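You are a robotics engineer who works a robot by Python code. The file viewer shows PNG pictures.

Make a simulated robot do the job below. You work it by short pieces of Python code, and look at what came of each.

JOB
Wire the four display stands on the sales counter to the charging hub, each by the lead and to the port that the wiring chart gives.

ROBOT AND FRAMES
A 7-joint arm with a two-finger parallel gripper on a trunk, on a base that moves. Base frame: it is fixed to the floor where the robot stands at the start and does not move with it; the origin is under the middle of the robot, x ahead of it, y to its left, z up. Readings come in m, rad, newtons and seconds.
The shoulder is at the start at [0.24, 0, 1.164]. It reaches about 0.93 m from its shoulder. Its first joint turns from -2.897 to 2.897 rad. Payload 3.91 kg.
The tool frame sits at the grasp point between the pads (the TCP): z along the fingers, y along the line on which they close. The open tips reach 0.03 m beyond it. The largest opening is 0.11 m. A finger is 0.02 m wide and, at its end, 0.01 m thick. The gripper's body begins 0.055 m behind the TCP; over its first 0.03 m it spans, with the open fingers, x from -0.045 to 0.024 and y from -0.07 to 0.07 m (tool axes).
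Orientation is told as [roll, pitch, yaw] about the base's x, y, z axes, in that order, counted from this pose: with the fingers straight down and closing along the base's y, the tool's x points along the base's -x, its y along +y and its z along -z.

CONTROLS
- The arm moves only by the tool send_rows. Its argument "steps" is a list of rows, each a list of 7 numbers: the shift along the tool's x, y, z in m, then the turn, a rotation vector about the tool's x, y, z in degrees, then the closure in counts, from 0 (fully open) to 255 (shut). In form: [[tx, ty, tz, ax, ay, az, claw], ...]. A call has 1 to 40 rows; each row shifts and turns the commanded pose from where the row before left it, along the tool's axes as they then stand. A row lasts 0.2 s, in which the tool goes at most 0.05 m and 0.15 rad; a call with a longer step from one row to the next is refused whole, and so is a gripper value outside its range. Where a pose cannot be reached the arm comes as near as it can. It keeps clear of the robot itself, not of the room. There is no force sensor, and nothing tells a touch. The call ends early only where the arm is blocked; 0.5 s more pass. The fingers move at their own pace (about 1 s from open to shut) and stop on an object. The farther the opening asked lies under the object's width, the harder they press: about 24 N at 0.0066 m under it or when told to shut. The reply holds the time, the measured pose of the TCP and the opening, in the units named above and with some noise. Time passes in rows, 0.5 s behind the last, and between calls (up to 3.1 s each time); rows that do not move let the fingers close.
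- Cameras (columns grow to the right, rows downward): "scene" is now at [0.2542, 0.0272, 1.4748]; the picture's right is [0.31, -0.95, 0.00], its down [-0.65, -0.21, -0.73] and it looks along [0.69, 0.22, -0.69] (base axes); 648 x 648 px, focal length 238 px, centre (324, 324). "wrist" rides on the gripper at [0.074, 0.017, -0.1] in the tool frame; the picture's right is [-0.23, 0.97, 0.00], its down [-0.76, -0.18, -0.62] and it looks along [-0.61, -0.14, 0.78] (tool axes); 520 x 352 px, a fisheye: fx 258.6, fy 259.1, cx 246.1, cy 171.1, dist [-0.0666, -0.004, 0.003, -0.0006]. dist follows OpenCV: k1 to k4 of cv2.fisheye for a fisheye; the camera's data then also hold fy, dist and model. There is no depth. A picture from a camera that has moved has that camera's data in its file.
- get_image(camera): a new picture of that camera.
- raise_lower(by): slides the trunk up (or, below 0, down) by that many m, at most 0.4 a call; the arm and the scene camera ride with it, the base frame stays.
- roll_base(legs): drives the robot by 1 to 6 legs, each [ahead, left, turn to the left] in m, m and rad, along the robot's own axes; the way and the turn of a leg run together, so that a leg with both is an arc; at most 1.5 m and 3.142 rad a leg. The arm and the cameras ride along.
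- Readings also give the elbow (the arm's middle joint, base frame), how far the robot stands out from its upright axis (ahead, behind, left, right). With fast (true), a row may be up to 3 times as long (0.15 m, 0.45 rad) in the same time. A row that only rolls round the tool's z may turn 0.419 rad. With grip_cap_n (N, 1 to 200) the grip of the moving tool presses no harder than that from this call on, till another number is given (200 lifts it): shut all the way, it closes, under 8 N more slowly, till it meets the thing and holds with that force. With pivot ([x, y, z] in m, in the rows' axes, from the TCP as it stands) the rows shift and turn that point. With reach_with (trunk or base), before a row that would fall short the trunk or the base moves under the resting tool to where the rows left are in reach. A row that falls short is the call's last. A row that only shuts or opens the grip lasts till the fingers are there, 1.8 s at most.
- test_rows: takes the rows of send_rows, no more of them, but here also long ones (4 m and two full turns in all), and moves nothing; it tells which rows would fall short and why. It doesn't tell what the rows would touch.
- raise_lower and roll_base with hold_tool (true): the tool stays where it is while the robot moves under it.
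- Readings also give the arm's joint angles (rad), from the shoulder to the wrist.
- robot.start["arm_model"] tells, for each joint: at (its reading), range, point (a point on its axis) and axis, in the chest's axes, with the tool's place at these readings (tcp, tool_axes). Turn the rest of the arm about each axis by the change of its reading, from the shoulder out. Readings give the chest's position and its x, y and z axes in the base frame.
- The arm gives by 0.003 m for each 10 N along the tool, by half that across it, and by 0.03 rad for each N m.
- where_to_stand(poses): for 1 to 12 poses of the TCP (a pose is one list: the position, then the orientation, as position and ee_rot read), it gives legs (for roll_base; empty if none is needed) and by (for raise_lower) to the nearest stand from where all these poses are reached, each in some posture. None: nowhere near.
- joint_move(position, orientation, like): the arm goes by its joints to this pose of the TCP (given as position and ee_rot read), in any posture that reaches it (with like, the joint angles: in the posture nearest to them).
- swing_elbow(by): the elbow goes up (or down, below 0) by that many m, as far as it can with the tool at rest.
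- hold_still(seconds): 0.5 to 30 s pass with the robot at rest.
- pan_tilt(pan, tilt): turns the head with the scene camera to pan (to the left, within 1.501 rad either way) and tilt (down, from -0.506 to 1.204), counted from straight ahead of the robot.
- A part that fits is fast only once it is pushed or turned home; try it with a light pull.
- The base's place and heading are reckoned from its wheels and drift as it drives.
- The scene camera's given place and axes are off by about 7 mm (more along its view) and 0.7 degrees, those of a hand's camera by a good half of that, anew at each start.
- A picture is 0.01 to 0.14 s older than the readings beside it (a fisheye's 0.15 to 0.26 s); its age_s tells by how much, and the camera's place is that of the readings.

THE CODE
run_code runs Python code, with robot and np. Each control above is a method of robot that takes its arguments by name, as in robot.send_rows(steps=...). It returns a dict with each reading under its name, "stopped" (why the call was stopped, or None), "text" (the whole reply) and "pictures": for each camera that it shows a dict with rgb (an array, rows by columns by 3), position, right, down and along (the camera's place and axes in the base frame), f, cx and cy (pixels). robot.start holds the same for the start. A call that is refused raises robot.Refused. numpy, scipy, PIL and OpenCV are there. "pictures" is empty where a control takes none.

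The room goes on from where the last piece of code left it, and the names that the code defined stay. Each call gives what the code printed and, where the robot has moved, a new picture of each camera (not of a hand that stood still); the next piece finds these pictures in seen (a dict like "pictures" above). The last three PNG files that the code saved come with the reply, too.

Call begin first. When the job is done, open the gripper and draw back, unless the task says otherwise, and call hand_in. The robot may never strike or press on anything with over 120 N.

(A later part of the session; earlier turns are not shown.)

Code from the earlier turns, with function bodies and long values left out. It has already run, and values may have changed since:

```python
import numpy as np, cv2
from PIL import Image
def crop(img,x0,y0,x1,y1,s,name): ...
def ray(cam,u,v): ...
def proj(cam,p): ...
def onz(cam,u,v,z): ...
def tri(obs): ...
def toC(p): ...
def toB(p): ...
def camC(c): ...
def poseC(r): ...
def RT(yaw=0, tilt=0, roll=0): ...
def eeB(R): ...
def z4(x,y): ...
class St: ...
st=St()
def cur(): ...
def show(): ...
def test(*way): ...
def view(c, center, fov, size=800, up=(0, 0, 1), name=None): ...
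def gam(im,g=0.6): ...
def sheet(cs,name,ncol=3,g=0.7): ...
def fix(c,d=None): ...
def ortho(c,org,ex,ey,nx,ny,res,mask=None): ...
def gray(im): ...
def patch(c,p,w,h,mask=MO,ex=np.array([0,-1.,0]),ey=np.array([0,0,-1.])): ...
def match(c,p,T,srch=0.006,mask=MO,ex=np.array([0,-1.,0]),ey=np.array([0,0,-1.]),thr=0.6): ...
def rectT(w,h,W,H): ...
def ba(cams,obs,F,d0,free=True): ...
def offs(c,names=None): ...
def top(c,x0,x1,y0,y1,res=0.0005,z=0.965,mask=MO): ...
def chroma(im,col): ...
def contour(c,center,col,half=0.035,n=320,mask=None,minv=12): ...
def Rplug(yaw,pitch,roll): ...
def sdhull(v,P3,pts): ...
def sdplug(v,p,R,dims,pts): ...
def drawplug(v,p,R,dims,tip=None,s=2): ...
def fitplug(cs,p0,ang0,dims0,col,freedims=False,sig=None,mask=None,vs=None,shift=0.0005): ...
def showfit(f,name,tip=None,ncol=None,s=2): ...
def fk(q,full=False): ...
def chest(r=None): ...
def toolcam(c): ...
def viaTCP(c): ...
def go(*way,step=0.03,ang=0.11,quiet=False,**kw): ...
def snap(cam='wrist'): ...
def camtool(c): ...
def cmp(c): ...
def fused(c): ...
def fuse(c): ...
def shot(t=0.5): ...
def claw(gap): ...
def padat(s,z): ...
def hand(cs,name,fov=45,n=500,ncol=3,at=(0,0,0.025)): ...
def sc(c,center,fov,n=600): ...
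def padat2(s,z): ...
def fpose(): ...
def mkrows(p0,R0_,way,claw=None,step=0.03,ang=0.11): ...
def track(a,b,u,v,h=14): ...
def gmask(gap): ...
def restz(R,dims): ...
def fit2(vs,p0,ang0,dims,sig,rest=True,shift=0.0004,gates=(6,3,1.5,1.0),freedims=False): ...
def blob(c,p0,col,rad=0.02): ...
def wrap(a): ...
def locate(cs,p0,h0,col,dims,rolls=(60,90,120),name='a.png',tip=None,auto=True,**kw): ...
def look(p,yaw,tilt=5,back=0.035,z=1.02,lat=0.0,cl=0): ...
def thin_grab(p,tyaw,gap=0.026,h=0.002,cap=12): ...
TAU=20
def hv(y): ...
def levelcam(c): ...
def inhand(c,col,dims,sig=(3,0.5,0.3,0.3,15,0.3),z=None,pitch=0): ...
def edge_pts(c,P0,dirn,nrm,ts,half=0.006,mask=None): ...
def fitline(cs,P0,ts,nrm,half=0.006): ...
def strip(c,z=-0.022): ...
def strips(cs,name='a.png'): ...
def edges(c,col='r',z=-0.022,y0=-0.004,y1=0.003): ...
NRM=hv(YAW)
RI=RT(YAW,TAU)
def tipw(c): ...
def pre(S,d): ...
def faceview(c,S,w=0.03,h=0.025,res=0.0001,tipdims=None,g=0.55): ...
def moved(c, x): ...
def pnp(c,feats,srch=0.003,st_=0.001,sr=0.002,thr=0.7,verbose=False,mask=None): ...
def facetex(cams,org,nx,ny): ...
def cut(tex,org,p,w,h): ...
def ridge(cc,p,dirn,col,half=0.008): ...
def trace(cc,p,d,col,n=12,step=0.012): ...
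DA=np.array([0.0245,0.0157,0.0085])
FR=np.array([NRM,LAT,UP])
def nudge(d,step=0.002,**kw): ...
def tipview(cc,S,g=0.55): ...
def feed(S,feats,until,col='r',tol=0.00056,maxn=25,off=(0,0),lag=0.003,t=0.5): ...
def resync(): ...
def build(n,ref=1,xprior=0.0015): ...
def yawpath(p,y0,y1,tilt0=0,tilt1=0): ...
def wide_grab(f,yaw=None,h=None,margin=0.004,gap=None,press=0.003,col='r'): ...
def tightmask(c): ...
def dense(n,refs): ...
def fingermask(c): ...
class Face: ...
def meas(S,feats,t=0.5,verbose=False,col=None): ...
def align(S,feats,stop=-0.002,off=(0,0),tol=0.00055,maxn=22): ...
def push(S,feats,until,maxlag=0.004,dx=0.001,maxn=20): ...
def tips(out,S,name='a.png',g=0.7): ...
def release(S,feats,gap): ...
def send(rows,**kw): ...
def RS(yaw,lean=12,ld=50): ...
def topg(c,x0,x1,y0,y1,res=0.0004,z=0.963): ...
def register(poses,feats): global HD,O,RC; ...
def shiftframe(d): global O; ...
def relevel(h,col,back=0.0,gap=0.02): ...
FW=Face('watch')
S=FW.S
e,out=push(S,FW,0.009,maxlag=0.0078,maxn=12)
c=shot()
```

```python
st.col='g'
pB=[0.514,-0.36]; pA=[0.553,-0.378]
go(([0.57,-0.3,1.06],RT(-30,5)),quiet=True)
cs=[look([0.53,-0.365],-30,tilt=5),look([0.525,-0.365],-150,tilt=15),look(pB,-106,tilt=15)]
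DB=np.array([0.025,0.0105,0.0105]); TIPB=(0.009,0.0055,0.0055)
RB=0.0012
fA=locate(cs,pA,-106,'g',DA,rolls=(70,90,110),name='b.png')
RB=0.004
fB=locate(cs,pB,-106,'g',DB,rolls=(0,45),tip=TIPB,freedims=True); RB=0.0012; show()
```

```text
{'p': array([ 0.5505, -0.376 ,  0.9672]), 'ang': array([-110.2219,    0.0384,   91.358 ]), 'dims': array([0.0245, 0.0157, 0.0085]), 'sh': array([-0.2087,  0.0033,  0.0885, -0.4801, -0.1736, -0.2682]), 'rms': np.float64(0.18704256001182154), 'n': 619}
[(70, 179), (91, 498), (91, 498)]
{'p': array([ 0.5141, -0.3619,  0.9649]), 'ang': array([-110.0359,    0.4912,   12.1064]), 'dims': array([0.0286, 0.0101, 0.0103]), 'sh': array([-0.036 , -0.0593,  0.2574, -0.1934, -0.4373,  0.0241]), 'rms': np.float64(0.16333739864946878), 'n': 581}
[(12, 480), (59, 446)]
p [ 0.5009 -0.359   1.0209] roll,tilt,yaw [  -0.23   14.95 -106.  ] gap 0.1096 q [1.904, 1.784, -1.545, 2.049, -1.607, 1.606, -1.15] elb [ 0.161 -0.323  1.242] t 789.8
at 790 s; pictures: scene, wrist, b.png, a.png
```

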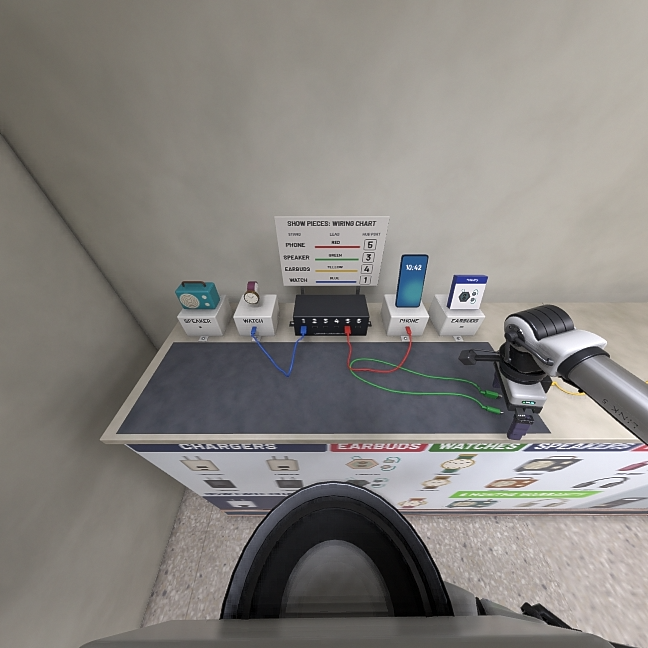

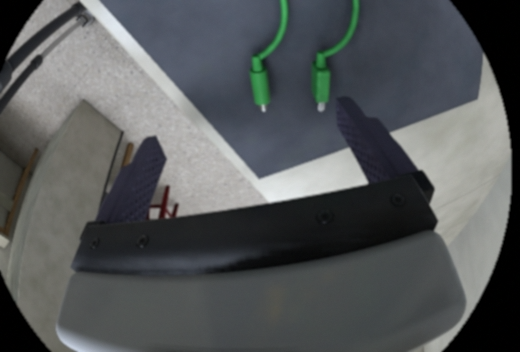

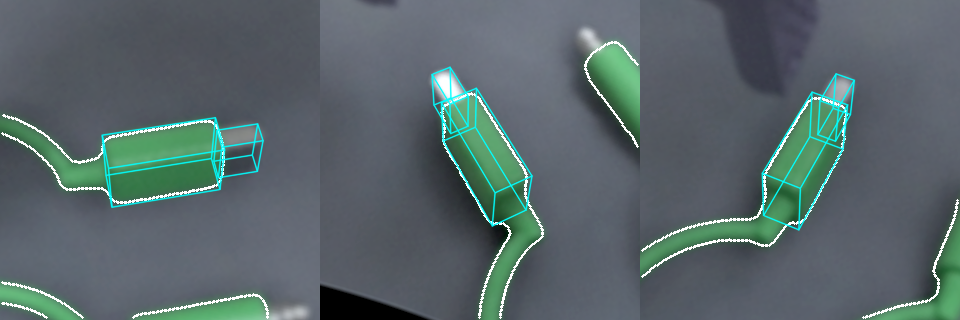

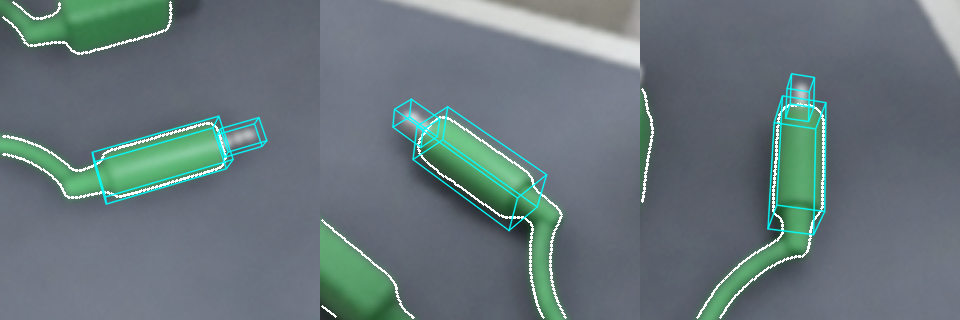

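```python
fB['dims']=np.array([0.0255,0.0106,0.0106]); fB['p']=fB['p']+hv(-110)*0.0005
cs=wide_grab(fB,col='g',h=0.0012,gap=0.02,margin=0.0045); strips(cs); show()
```

```text
height 0.0003793302541177865
light 0.0103
pressed 0.0104 -4.754002552138231e-05 [29.6 25.3  1.3]
lifted 0.0094 [29.6 24.8  1.4]
p [ 0.5173 -0.3523  1.0142] roll,tilt,yaw [  -0.11   19.71 -109.72] gap 0.0094 q [1.824, 1.801, -1.588, 2.049, -1.667, 1.634, -1.007] elb [ 0.185 -0.327  1.244] t 801.1
at 801 s; pictures: scene, wrist, a.png
```

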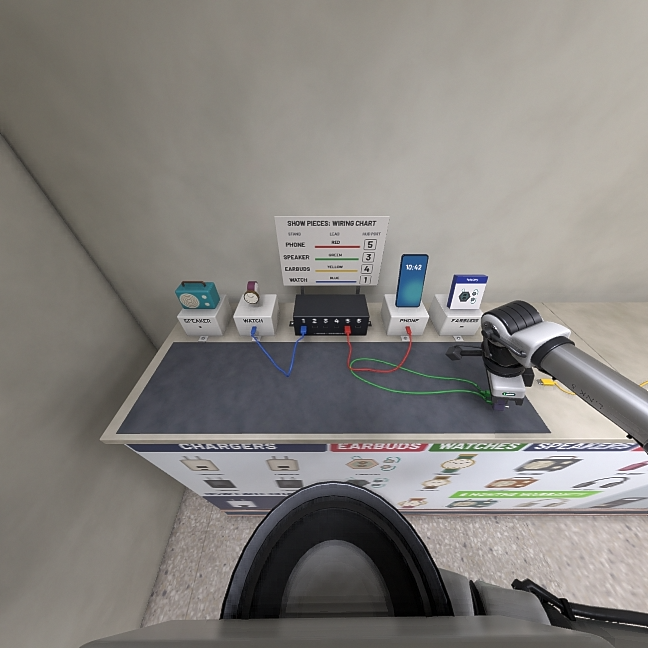

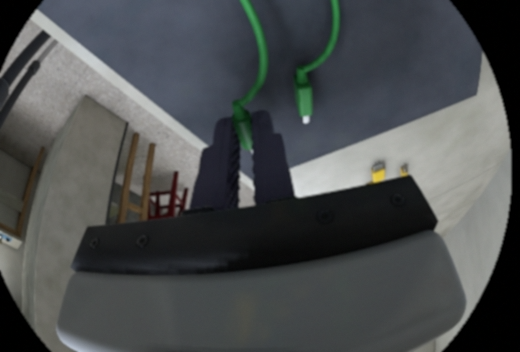

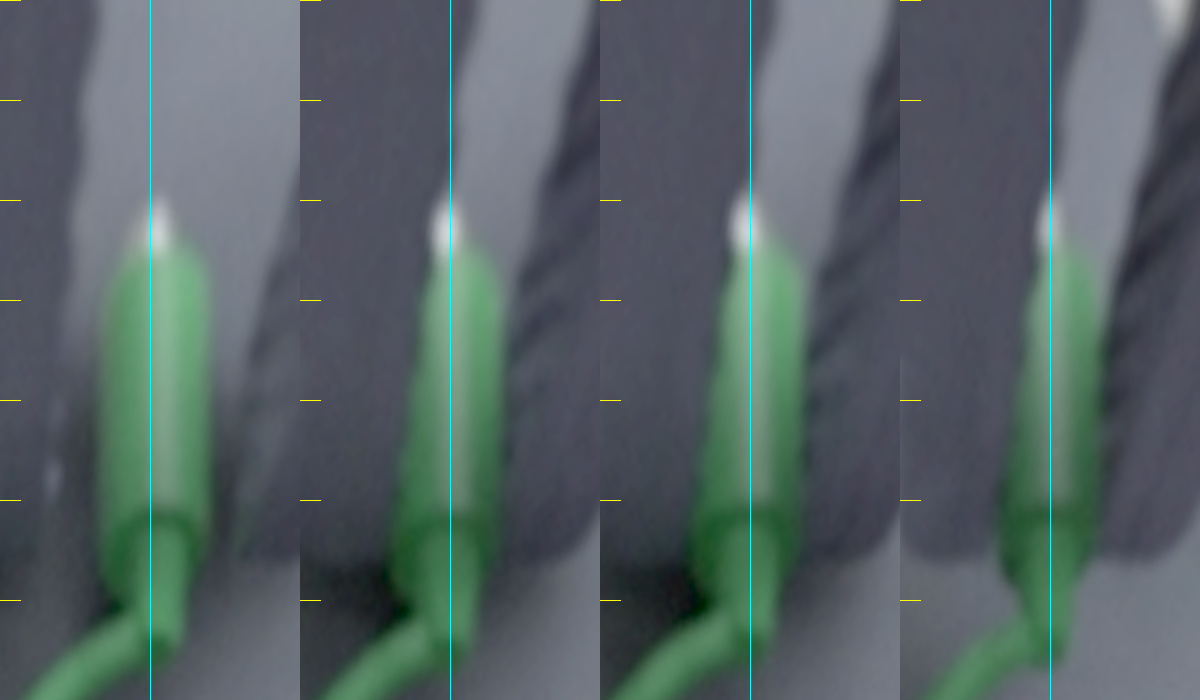

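```python
way=[([0.53,-0.32,1.12],RT(-110,TAU)),([0.55,0.0,1.13],RT(-100,TAU)),([0.54,0.20,1.09],RT(-85,TAU))]
test(*way); ss=[]
if go(*way,step=0.012):
    shot(); ss.append(snap('scene'))
    if go(([0.53,0.35,1.08],RT(-50,TAU)),step=0.01): shot(); ss.append(snap('scene'))
    Image.fromarray(np.vstack([gam(view(c,[0.6,0,0.97],90,(1400,450))['rgb'],0.8) for c in ss])).save('a.png')
```

```text
every row is in reach
p [0.5368 0.197  1.0916] roll,tilt,yaw [  0.    20.17 -85.03] gap 0.0094 q [0.464, 2.032, -1.442, 2.155, -1.107, 1.772, 0.028] elb [ 0.539 -0.091  1.322] t 813.0
p [0.5285 0.3477 1.0824] roll,tilt,yaw [  0.4   20.   -50.19] gap 0.0094 q [0.012, 1.984, -1.543, 1.937, -1.306, 1.775, -0.372] elb [0.568 0.05  1.305] t 817.1
at 818 s; pictures: scene, wrist, a.png
```

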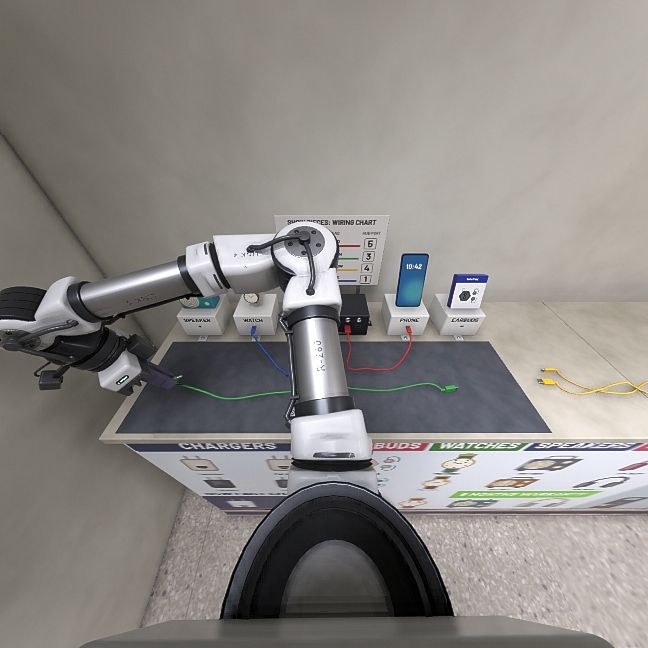

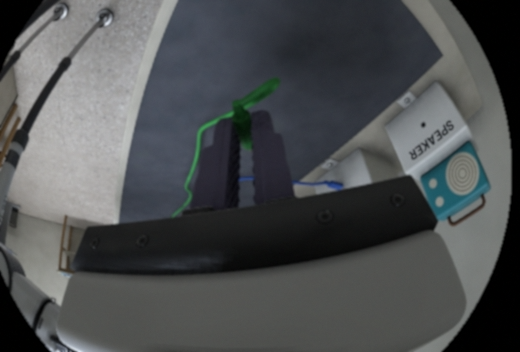

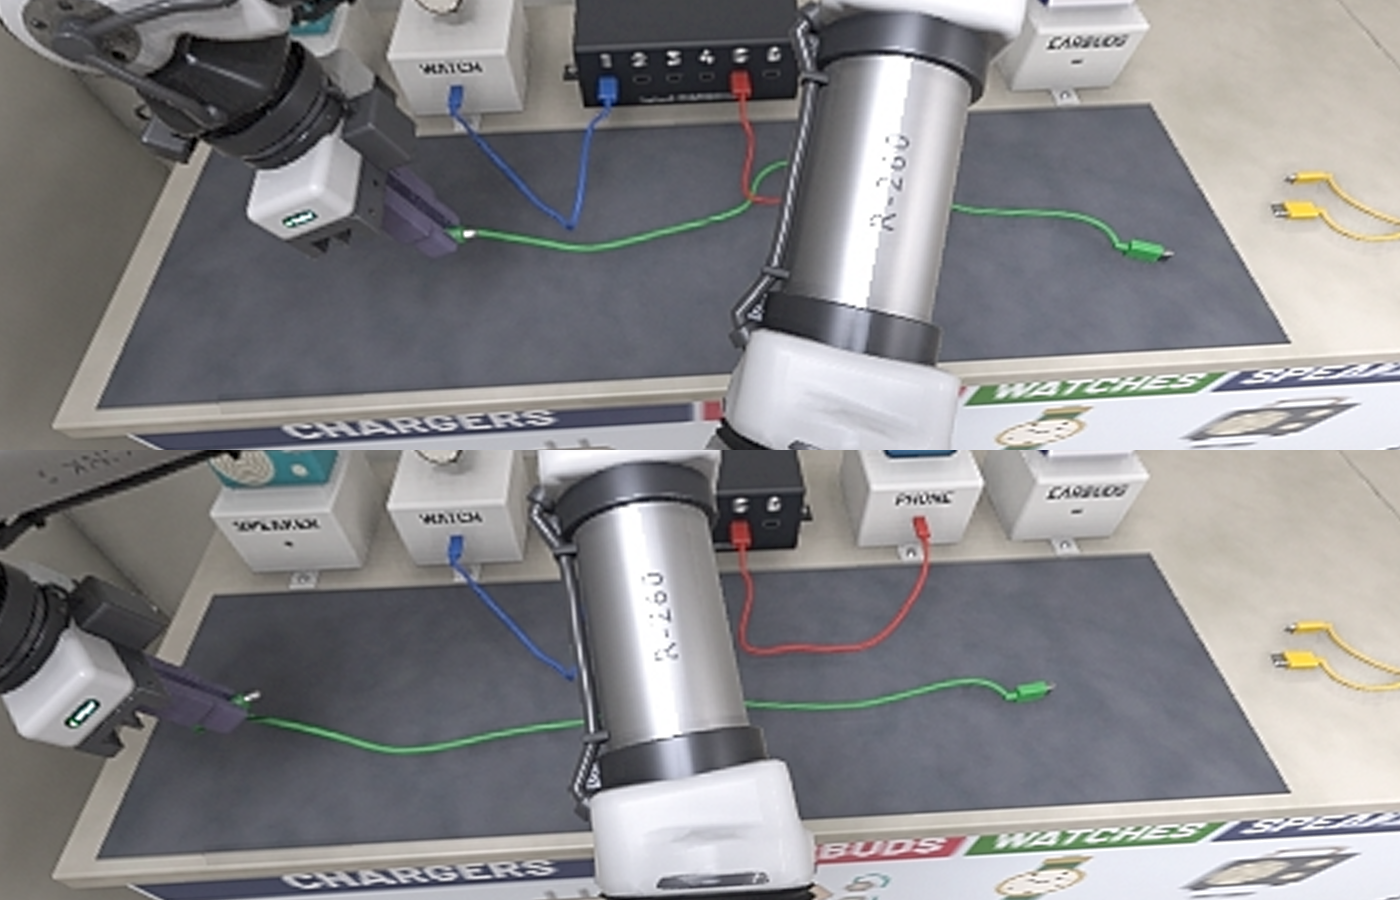

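```python
st.tip=np.array([0.0318,0.0,-0.0251]); FS=Face('speaker'); S=FS.S
way=[([0.53,0.40,1.07],RT(0,TAU)),([0.54,0.46,1.05],RT(25,TAU)),([0.62,0.42,1.045],RT(0,TAU)),(pre(S,0.03),RI),(pre(S,0.013),RI)]
test(*way)
if go(*way,step=0.012):
    e=meas(S,FS,verbose=True); c=st.c
    if st.n>0.85:
        e=align(S,FS,stop=-0.004,maxn=12); st.lag0=st.lag[0]
    Image.fromarray(faceview(dict(st.cc,cam='fixed'),S,w=0.04,h=0.035,g=0.8)).save('a.png'); strips([cs[-1],c,st.c],'b.png')
```

```text
every row is in reach
p [0.7146 0.3861 1.0241] roll,tilt,yaw [ 0.4  20.34 -0.74] gap 0.0094 q [0.073, 1.794, -1.646, 1.613, -1.705, 1.473, -1.581] elb [0.592 0.032 1.238] t 824.7
face 2313 [-0.54  1.34  0.03] ncc 0.948 sd [0.14 0.02 0.08]
tip [-16.57   0.02   3.41] cmd [-13.  -0.  -0.] fused [-16.   -1.3   3.4] ang [ 0.3 -0.4 -0. ] n 0.95 gap 0.0094 ed [24.8 -0.4]
tip [-16.72   0.02   3.37] cmd [-13.  -0.  -0.] fused [-16.2  -1.3   3.3] ang [ 0.3 -0.3 -0. ] n 0.95 gap 0.0094 ed [24.1 -0.4]
tip [-12.3   -0.14   0.98] cmd [-9. -0. -2.] fused [-10.4  -1.2   1.3] ang [ 0.3 -0.3 -0. ] n 0.95 gap 0.0094 ed [24.  -0.4]
tip [-7.4  -0.26 -0.27] cmd [-5.  -0.  -2.7] fused [-6.2 -1.7 -0.2] ang [ 0.3 -0.3 -0.1] n 0.95 gap 0.0094 ed [24.  -0.4]
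tip [-6.16 -1.23  0.86] cmd [-3.  -0.  -2.7] fused [-4.9 -2.3  0.9] ang [ 0.3 -0.4 -0. ] n 0.95 gap 0.0094 ed [24.1 -0.4]
tip [-4.79 -0.02 -0.42] cmd [-1.7  0.9 -3.3] fused [-3.5 -1.1 -0.6] ang [ 0.3 -0.3 -0. ] n 0.95 gap 0.0094 ed [24.5 -0.4]
tip [-4.97 -0.03 -0.25] cmd [-0.7  0.9 -3.3] fused [-3.5 -1.1 -0.6] ang [ 0.3 -0.3 -0. ] n 0.94 gap 0.0094 ed [24.9 -0.4]
tip [-3.91  0.97 -0.36] cmd [ 0.3  0.9 -3.3] fused [-2.3 -0.1 -0.4] ang [ 0.3 -0.4  0. ] n 0.94 gap 0.0094 ed [22.2 -0.5]
tip [-3.94 -0.04 -0.4 ] cmd [ 0.3  0.2 -3.3] fused [-2.7 -0.8 -0.1] ang [ 0.3 -0.3  0. ] n 0.94 gap 0.0094 ed [23.3 -0.3]
at 834 s; pictures: scene, wrist, a.png, b.png
```

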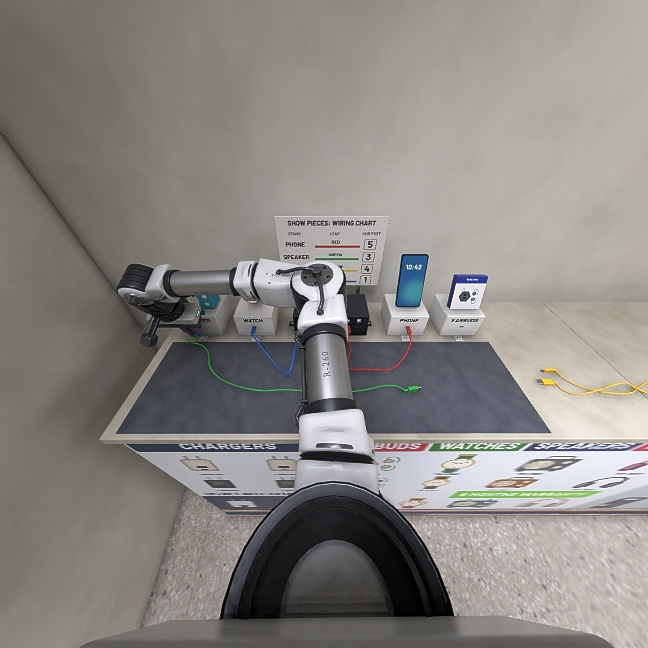

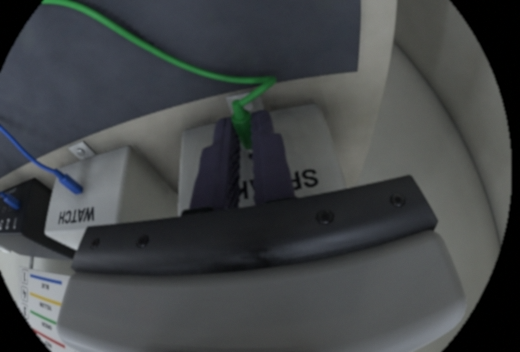

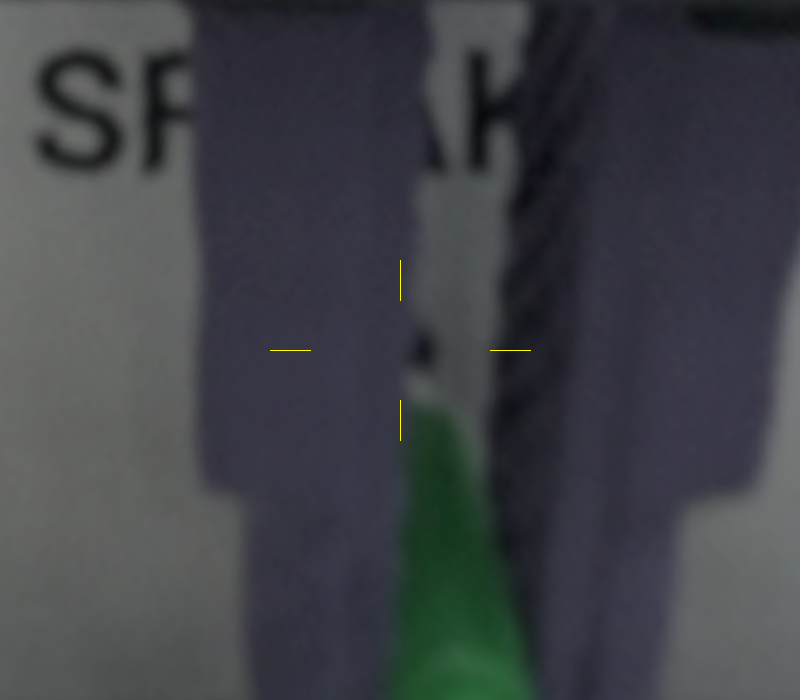

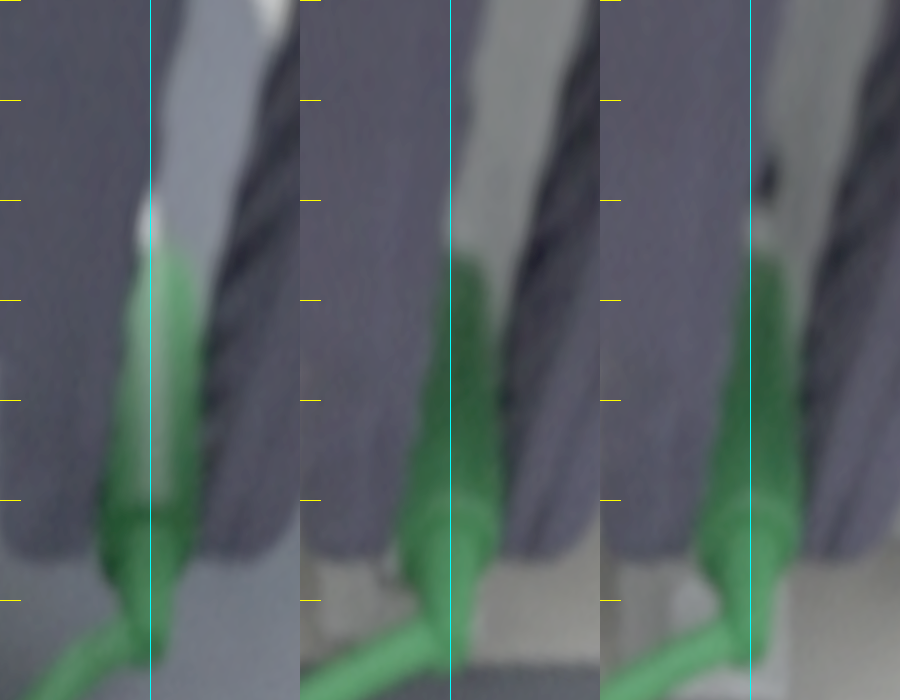

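```python
print(st.col, st.tip, st.lag0, S)
e,out=push(S,FS,0.003,maxlag=0.004)
tips(out,S)
```

```text
g [ 0.0318  0.     -0.0251] 0.004276937990660625 [0.7636 0.3873 0.9952]
tip [-2.66 -1.05 -0.35] cmd [ 1.3  0.2 -3.3] fused [-1.4 -1.6 -0.4] ang [ 0.3 -0.3 -0. ] n 0.94 gap 0.0094 ed [24.2 -0.4]
tip [-1.43 -1.09 -0.5 ] cmd [ 2.3  0.2 -3.3] fused [-0.5 -1.8 -0.4] ang [ 0.3 -0.4 -0. ] n 0.94 gap 0.0094 ed [25.1 -0.4]
tip [-0.57 -0.11  0.46] cmd [ 3.3  0.2 -3.3] fused [ 0.8 -1.1  0.8] ang [ 0.3 -0.4 -0. ] n 0.91 gap 0.0094 ed [24.4 -0.3]
tip [-0.18 -0.07  0.43] cmd [ 4.3  0.2 -3.3] fused [ 0.6 -1.2  0.6] ang [ 0.3 -0.5 -0.1] n 0.9 gap 0.0094 ed [24.6 -0.4]
tip [ 1.17 -0.02  0.33] cmd [ 5.3  0.2 -3.3] fused [ 2.4 -1.   0.6] ang [ 0.2 -0.3 -0.2] n 0.91 gap 0.0094 ed [24.  -0.4]
tip [ 1.69 -0.03  0.35] cmd [ 6.3  0.2 -3.3] fused [ 3.3 -0.8 -0.1] ang [ 0.3 -0.4 -0. ] n 0.88 gap 0.0094 ed [25.3 -0.5]
tip [ 2.02 -0.05  0.36] cmd [ 7.3  0.2 -3.3] fused [ 3.1 -0.8  1. ] ang [ 0.3 -0.1  0. ] n 0.9 gap 0.0094 ed [24.7 -0.4]
tip [ 1.99 -0.03  0.37] cmd [ 8.3  0.2 -3.3] fused [ 3.1 -0.8  1. ] ang [ 0.3 -0.1  0. ] n 0.88 gap 0.0094 ed [23.7 -0.4]
tip [ 2.66 -0.06  0.39] cmd [ 9.3  0.2 -3.3] fused [ 3.7 -0.5  1. ] ang [ 0.2 -0.2  0. ] n 0.88 gap 0.0094 ed [25.3 -0.4]
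tip [ 2.67 -0.06  0.39] cmd [10.3  0.2 -3.3] fused [ 3.7 -0.4  1. ] ang [ 0.2 -0.2  0. ] n 0.87 gap 0.0094 ed [24.8 -0.5]
tip [ 3.26 -0.03  0.43] cmd [11.3  0.2 -3.3] fused [ 3.8 -0.8  1. ] ang [ 0.2  0.1 -0. ] n 0.9 gap 0.0094 ed [25.3 -0.4]
reached
at 844 s; pictures: scene, wrist, a.png
```

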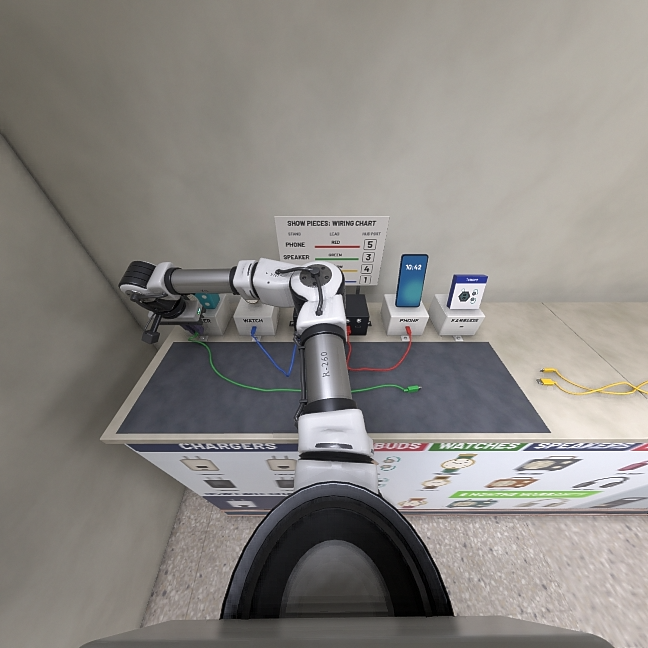

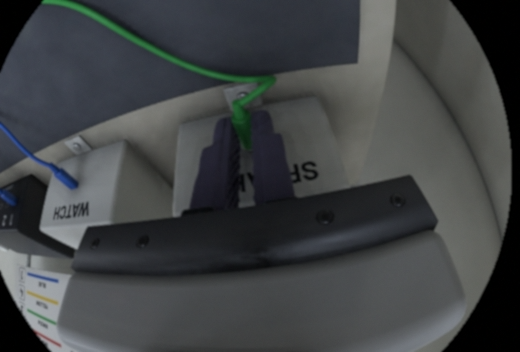

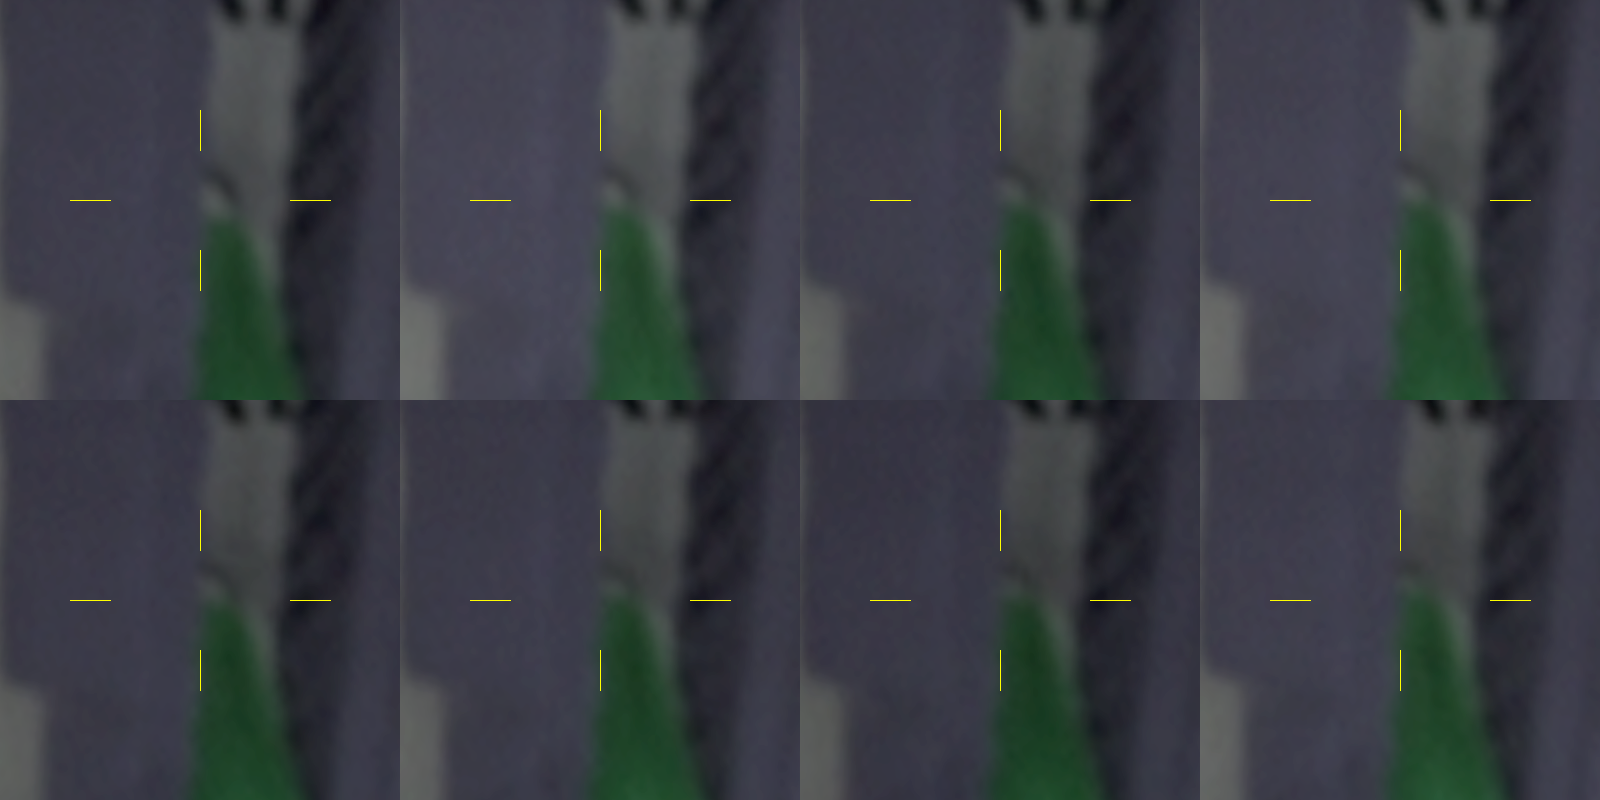

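```python
e,out=push(S,FS,0.010,maxlag=0.0078,maxn=12)
tips(out,S)
```

```text
tip [3.68 0.01 0.41] cmd [12.3  0.2 -3.3] fused [ 4.1 -0.6  1.1] ang [ 0.1  0.1 -0. ] n 0.88 gap 0.0094 ed [25.6 -0.3]
tip [4.23 0.02 0.41] cmd [13.3  0.2 -3.3] fused [ 6.1 -0.3  0.5] ang [ 0.   0.1 -0.1] n 0.87 gap 0.0094 ed [24.6 -0.3]
tip [6.69 0.08 0.34] cmd [14.3  0.2 -3.3] fused [ 8.1 -0.3  0.9] ang [ 0.1 -0.1 -0.1] n 0.87 gap 0.0094 ed [23.9 -0.3]
tip [6.94 0.08 0.29] cmd [15.3  0.2 -3.3] fused [ 8.  -0.3  0.9] ang [0.2 0.  0. ] n 0.85 gap 0.0094 ed [24.2 -0.3]
tip [8.09 0.09 0.2 ] cmd [16.3  0.2 -3.3] fused [ 9.4 -0.7  0.5] ang [0.2 0.1 0. ] n 0.85 gap 0.0094 ed [24.  -0.3]
tip [8.83 0.12 0.18] cmd [17.3  0.2 -3.3] fused [ 9.2 -0.4  0.9] ang [ 0.   0.2 -0.1] n 0.84 gap 0.0094 ed [23.7 -0.3]
tip [8.91 0.12 0.13] cmd [18.3  0.2 -3.3] fused [ 9.4 -0.5  0.9] ang [ 0.1  0.3 -0. ] n 0.84 gap 0.0094 ed [23.4 -0.4]
tip [8.86 0.13 0.12] cmd [19.3  0.2 -3.3] fused [ 9.4 -1.   0.5] ang [ 0.1  0.4 -0. ] n 0.85 gap 0.0094 ed [24.7 -0.4]
tip [9.03 0.14 0.03] cmd [20.3  0.2 -3.3] fused [ 9.2 -0.3  0.7] ang [ 0.   0.6 -0. ] n 0.85 gap 0.0094 ed [22.4 -0.4]
STOPPED None [] True
t: 853.0
position: [0.7508, 0.6524, 1.0217]
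ee_rot: [0.0, -0.336, 0.377]
finger_gap: 0.0094
joint angles: [0.054, 1.778, -1.656, 1.508, -1.693, 1.463, -1.669]
elbow: [0.744, 0.2725, 1.2316]
joints allow a turn about the tool's z of: [4.887, -1.222]
trunk travel left (down, up): [-0.676, 0.007]
robot x, y, heading: [0.1995, 0.0361, 0.383]
stands out: [0.766, 0.34, 0.424, 0.34]
chest position: [0.3279, 0.0873, 1.161]
chest axes: [[0.928, 0.3725, 0.0013], [-0.3725, 0.928, 0.0003], [-0.0011, -0.0008, 1.0]]
head pan, tilt: [0.0, 0.752]
tip [8.93 0.14 0.06] cmd [ 8.8 -1.1  1. ] fused [ 9.6 -0.5  0.9] ang [ 0.   0.7 -0. ] n 0.85 gap 0.0094 ed [23.9 -0.4]
tip [9.   0.15 0.03] cmd [ 9.8 -1.1  1. ] fused [ 9.5 -0.8  0.6] ang [-0.1  0.9  0. ] n 0.84 gap 0.0094 ed [25.  -0.5]
tip [ 9.28  0.21 -0.12] cmd [10.8 -1.1  1. ] fused [ 9.9 -0.2  0.9] ang [-0.   1.1  0.2] n 0.83 gap 0.0096 ed [24.2 -0.8]
at 855 s; pictures: scene, wrist, a.png
```

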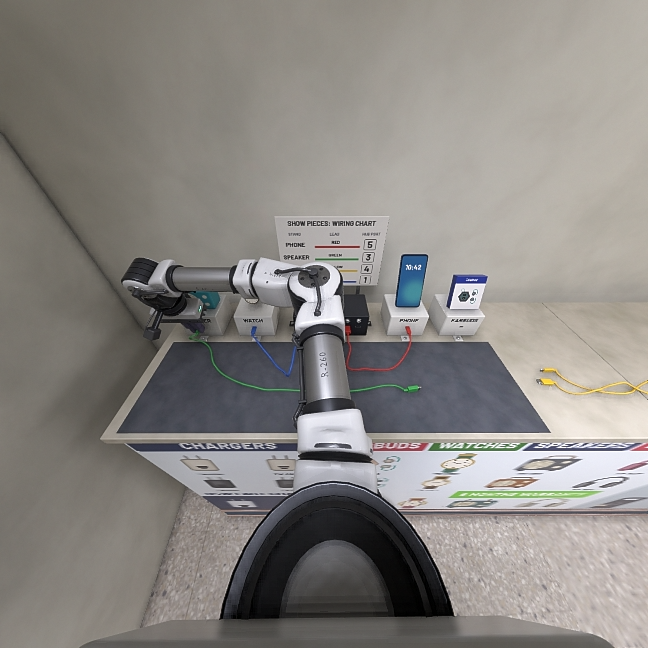

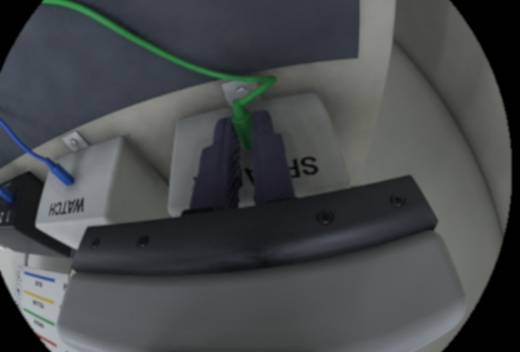

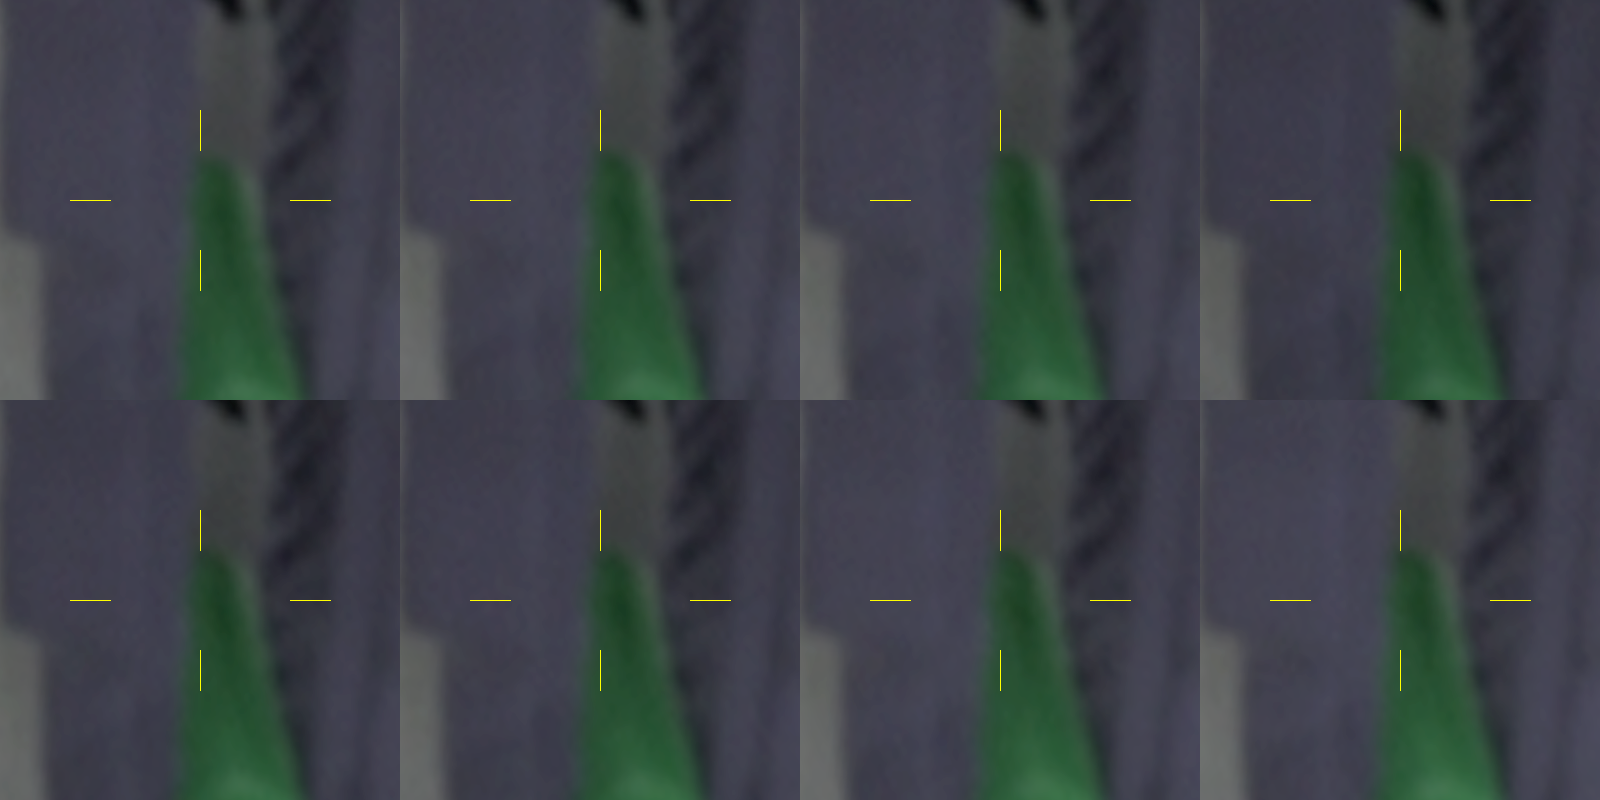

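```python
import inspect
st.cp=st.cp+FR.T@np.array([0.0125,0.0013,-0.0043]); st.cR=RI.copy()
keep=(st.cp.copy(),st.cR.copy())
for i in range(3):
    nudge([-0.003,0,0]); e=meas(S,FS)
```

```text
tip [ 9.19  0.25 -0.01] cmd [20.6  0.1 -2.9] fused [10.4 -0.8  0.3] ang [0.2 0.6 0.1] n 0.84 gap 0.0099 ed [24.3 -0.9]
tip [ 9.37  0.23 -0.04] cmd [17.6  0.1 -2.9] fused [10.  -1.   1.3] ang [0.1 0.3 0.1] n 0.84 gap 0.0099 ed [25.3 -1. ]
tip [9.33 0.21 0.  ] cmd [14.6  0.1 -2.9] fused [ 9.6 -1.5  1.4] ang [ 0.2 -0.  -0. ] n 0.83 gap 0.0099 ed [24.  -0.8]
at 859 s; pictures: scene, wrist
```

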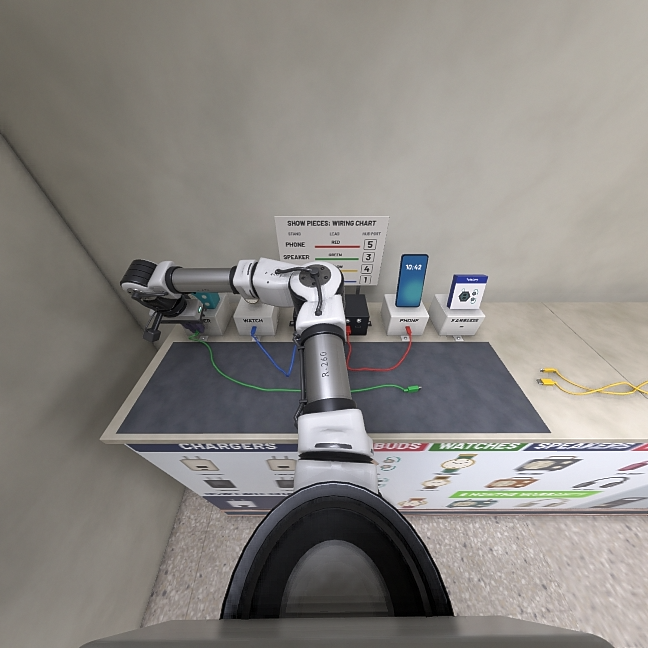

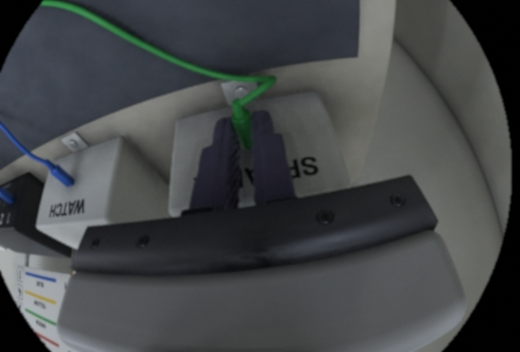

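```python
release(S,FS,0.017)
c=shot(); show()
```

```text
tip [9.12 0.17 0.13] cmd [13.6  0.1 -2.9] fused [ 9.9 -1.3  1.4] ang [ 0.2 -0.2 -0. ] n 0.84 gap 0.0099 ed [25.3 -0.8]
tip [9.08 0.16 0.12] cmd [12.1  0.1 -2.9] fused [ 9.9 -1.4  1.3] ang [ 0.5 -0.4  0.2] n 0.84 gap 0.0099 ed [24.3 -1. ]
light pull moved -0.03
p [0.7153 0.3875 1.0554] roll,tilt,yaw [-0.   20.28 -0.23] gap 0.1096 q [0.072, 1.841, -1.611, 1.593, -1.656, 1.508, -1.611] elb [0.588 0.034 1.257] t 865.2
at 865 s; pictures: scene, wrist
```

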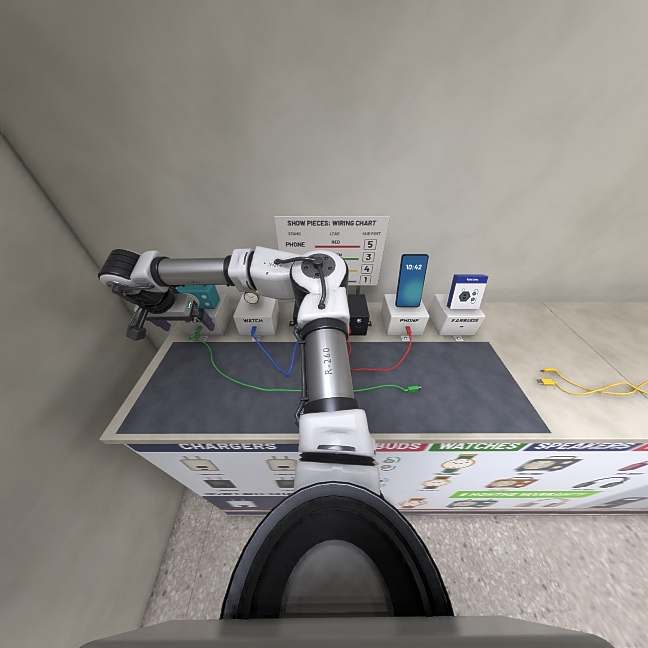

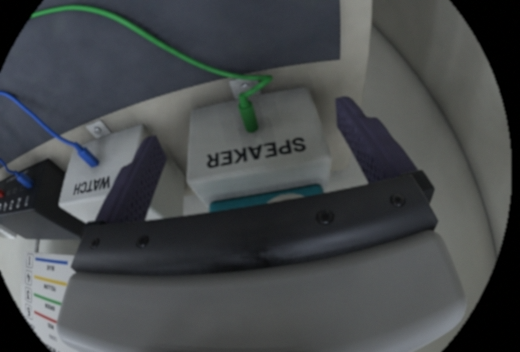

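```python
from PIL import Image
c1=shot()
go((np.array([0.735,0.385,1.05]),RT(-0.5,10)),quiet=True); c2=shot()
go((np.array([0.715,0.34,1.045]),RT(-0.5,20)),quiet=True); c3=shot()
Image.fromarray(np.hstack([faceview(c,S,w=0.025,h=0.03) for c in (c1,c2,c3)])).save('a.png')
go((np.array([0.68,0.30,1.10]),RT(0,10)),quiet=True)
print(test((np.array([0.62,0.1,1.10]),RT(-30,5)),(np.array([0.57,-0.17,1.10]),RT(-90,5))))
```

```text
every row is in reach
None
at 870 s; pictures: scene, wrist, a.png
```

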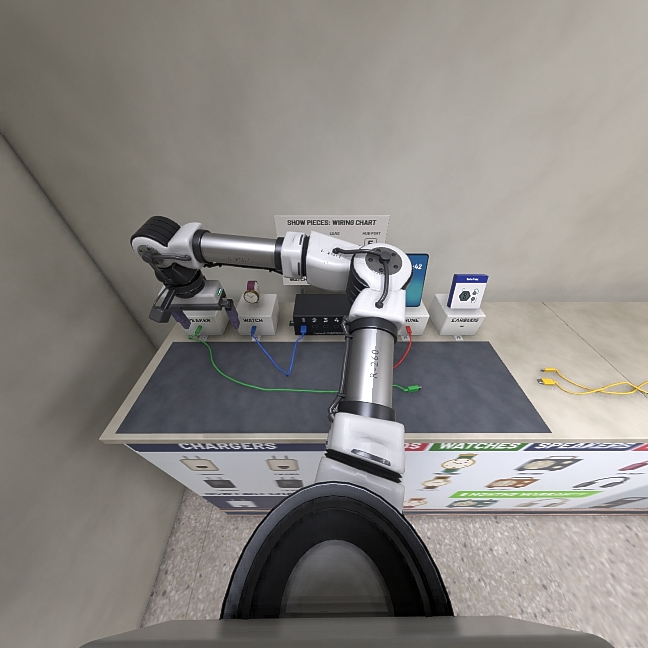

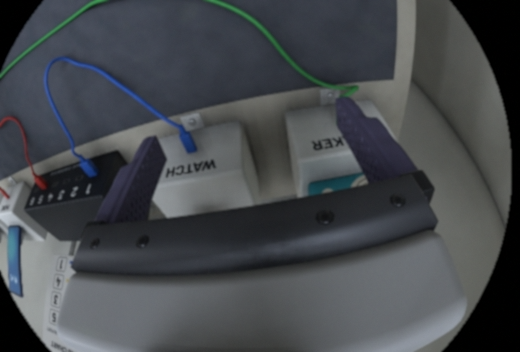

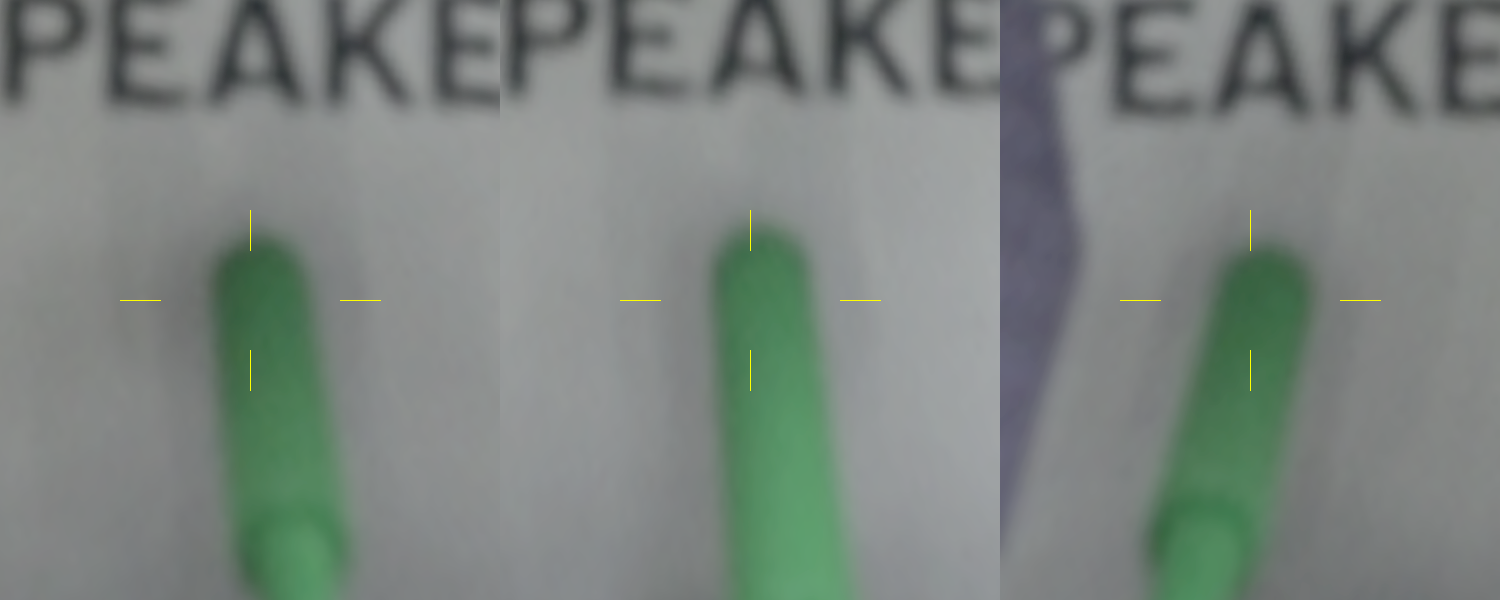

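```python
go((np.array([0.62,0.1,1.10]),RT(-30,5)),(np.array([0.57,-0.17,1.08]),RT(-90,5)))
pg=np.array([0.57,-0.17])
c0=look(pg,-90,z=1.04)
q,h=blob(c0,pg,'g'); print(q,h)
Image.fromarray(topg(c0,0.48,0.70,-0.30,0.0,res=0.0003)).save('b.png')
```

```text
p [ 0.568  -0.1727  1.0811] roll,tilt,yaw [ -0.06   4.81 -89.84] gap 0.1096 q [1.623, 1.789, -1.314, 2.185, -1.314, 1.696, -0.981] elb [ 0.251 -0.328  1.248] t 873.3
[ 0.5668 -0.1945] 97.51348397580253
at 875 s; pictures: scene, wrist, b.png
```

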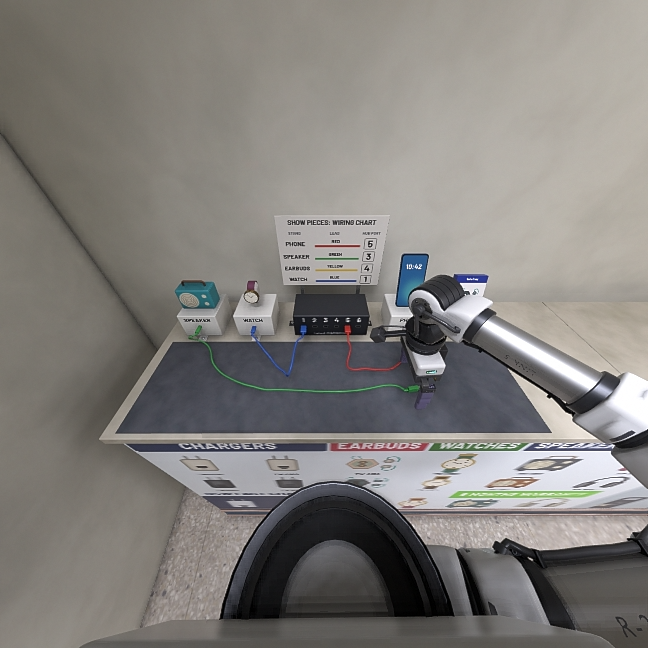

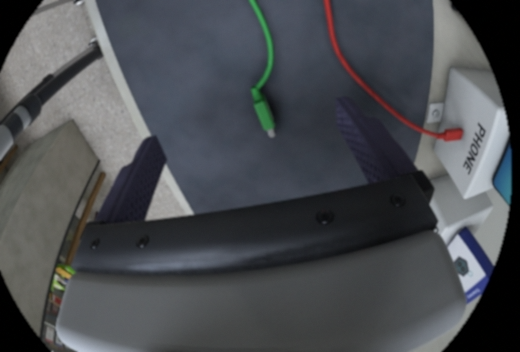

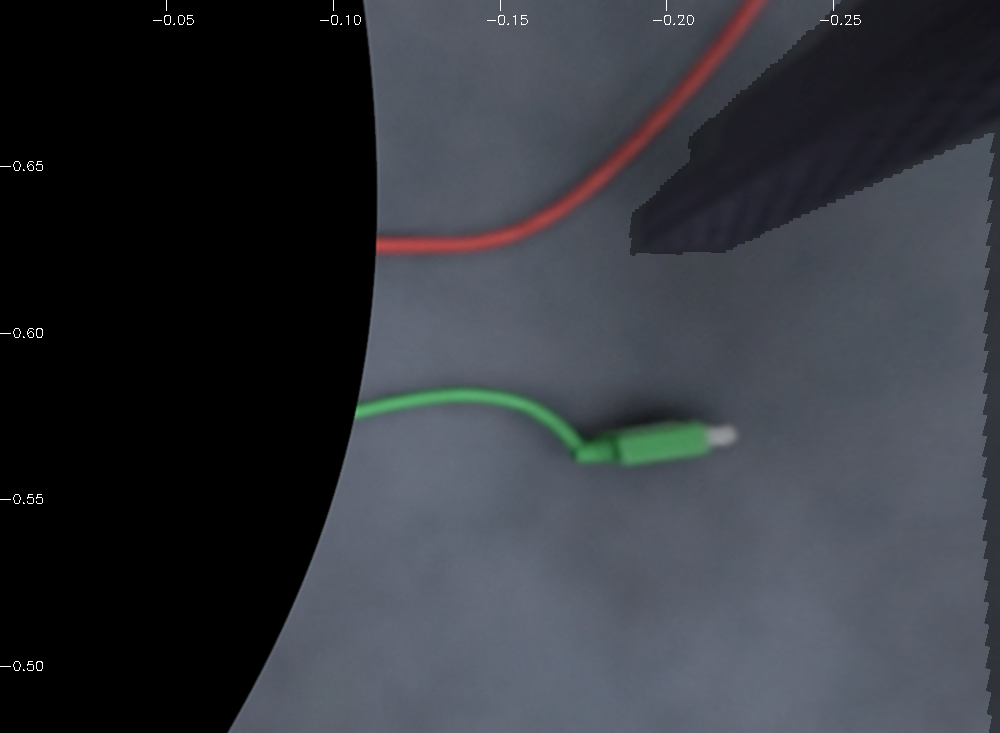

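```python
pg=np.array([0.567,-0.195])
cs=[look(pg,-83,z=1.02),look(pg,-83,z=1.02,lat=0.025),look(pg,-83,z=1.02,lat=-0.025)]
f=locate(cs,pg,-83,'g',DA); print(f['p'],f['ang'],f['dims'])
```

```text
{'p': array([ 0.5667, -0.1925,  0.9678]), 'ang': array([-81.9427,  -1.9516,  89.8805]), 'dims': array([0.0245, 0.0157, 0.0085]), 'sh': array([-0.089 , -0.1597, -0.0629, -0.1316,  0.0697,  0.5947]), 'rms': np.float64(0.22864508867910469), 'n': 619}
[(90, 439), (90, 439), (90, 439)]
[ 0.5667 -0.1925  0.9678] [-81.9427  -1.9516  89.8805] [0.0245 0.0157 0.0085]
at 879 s; pictures: scene, wrist, a.png
```

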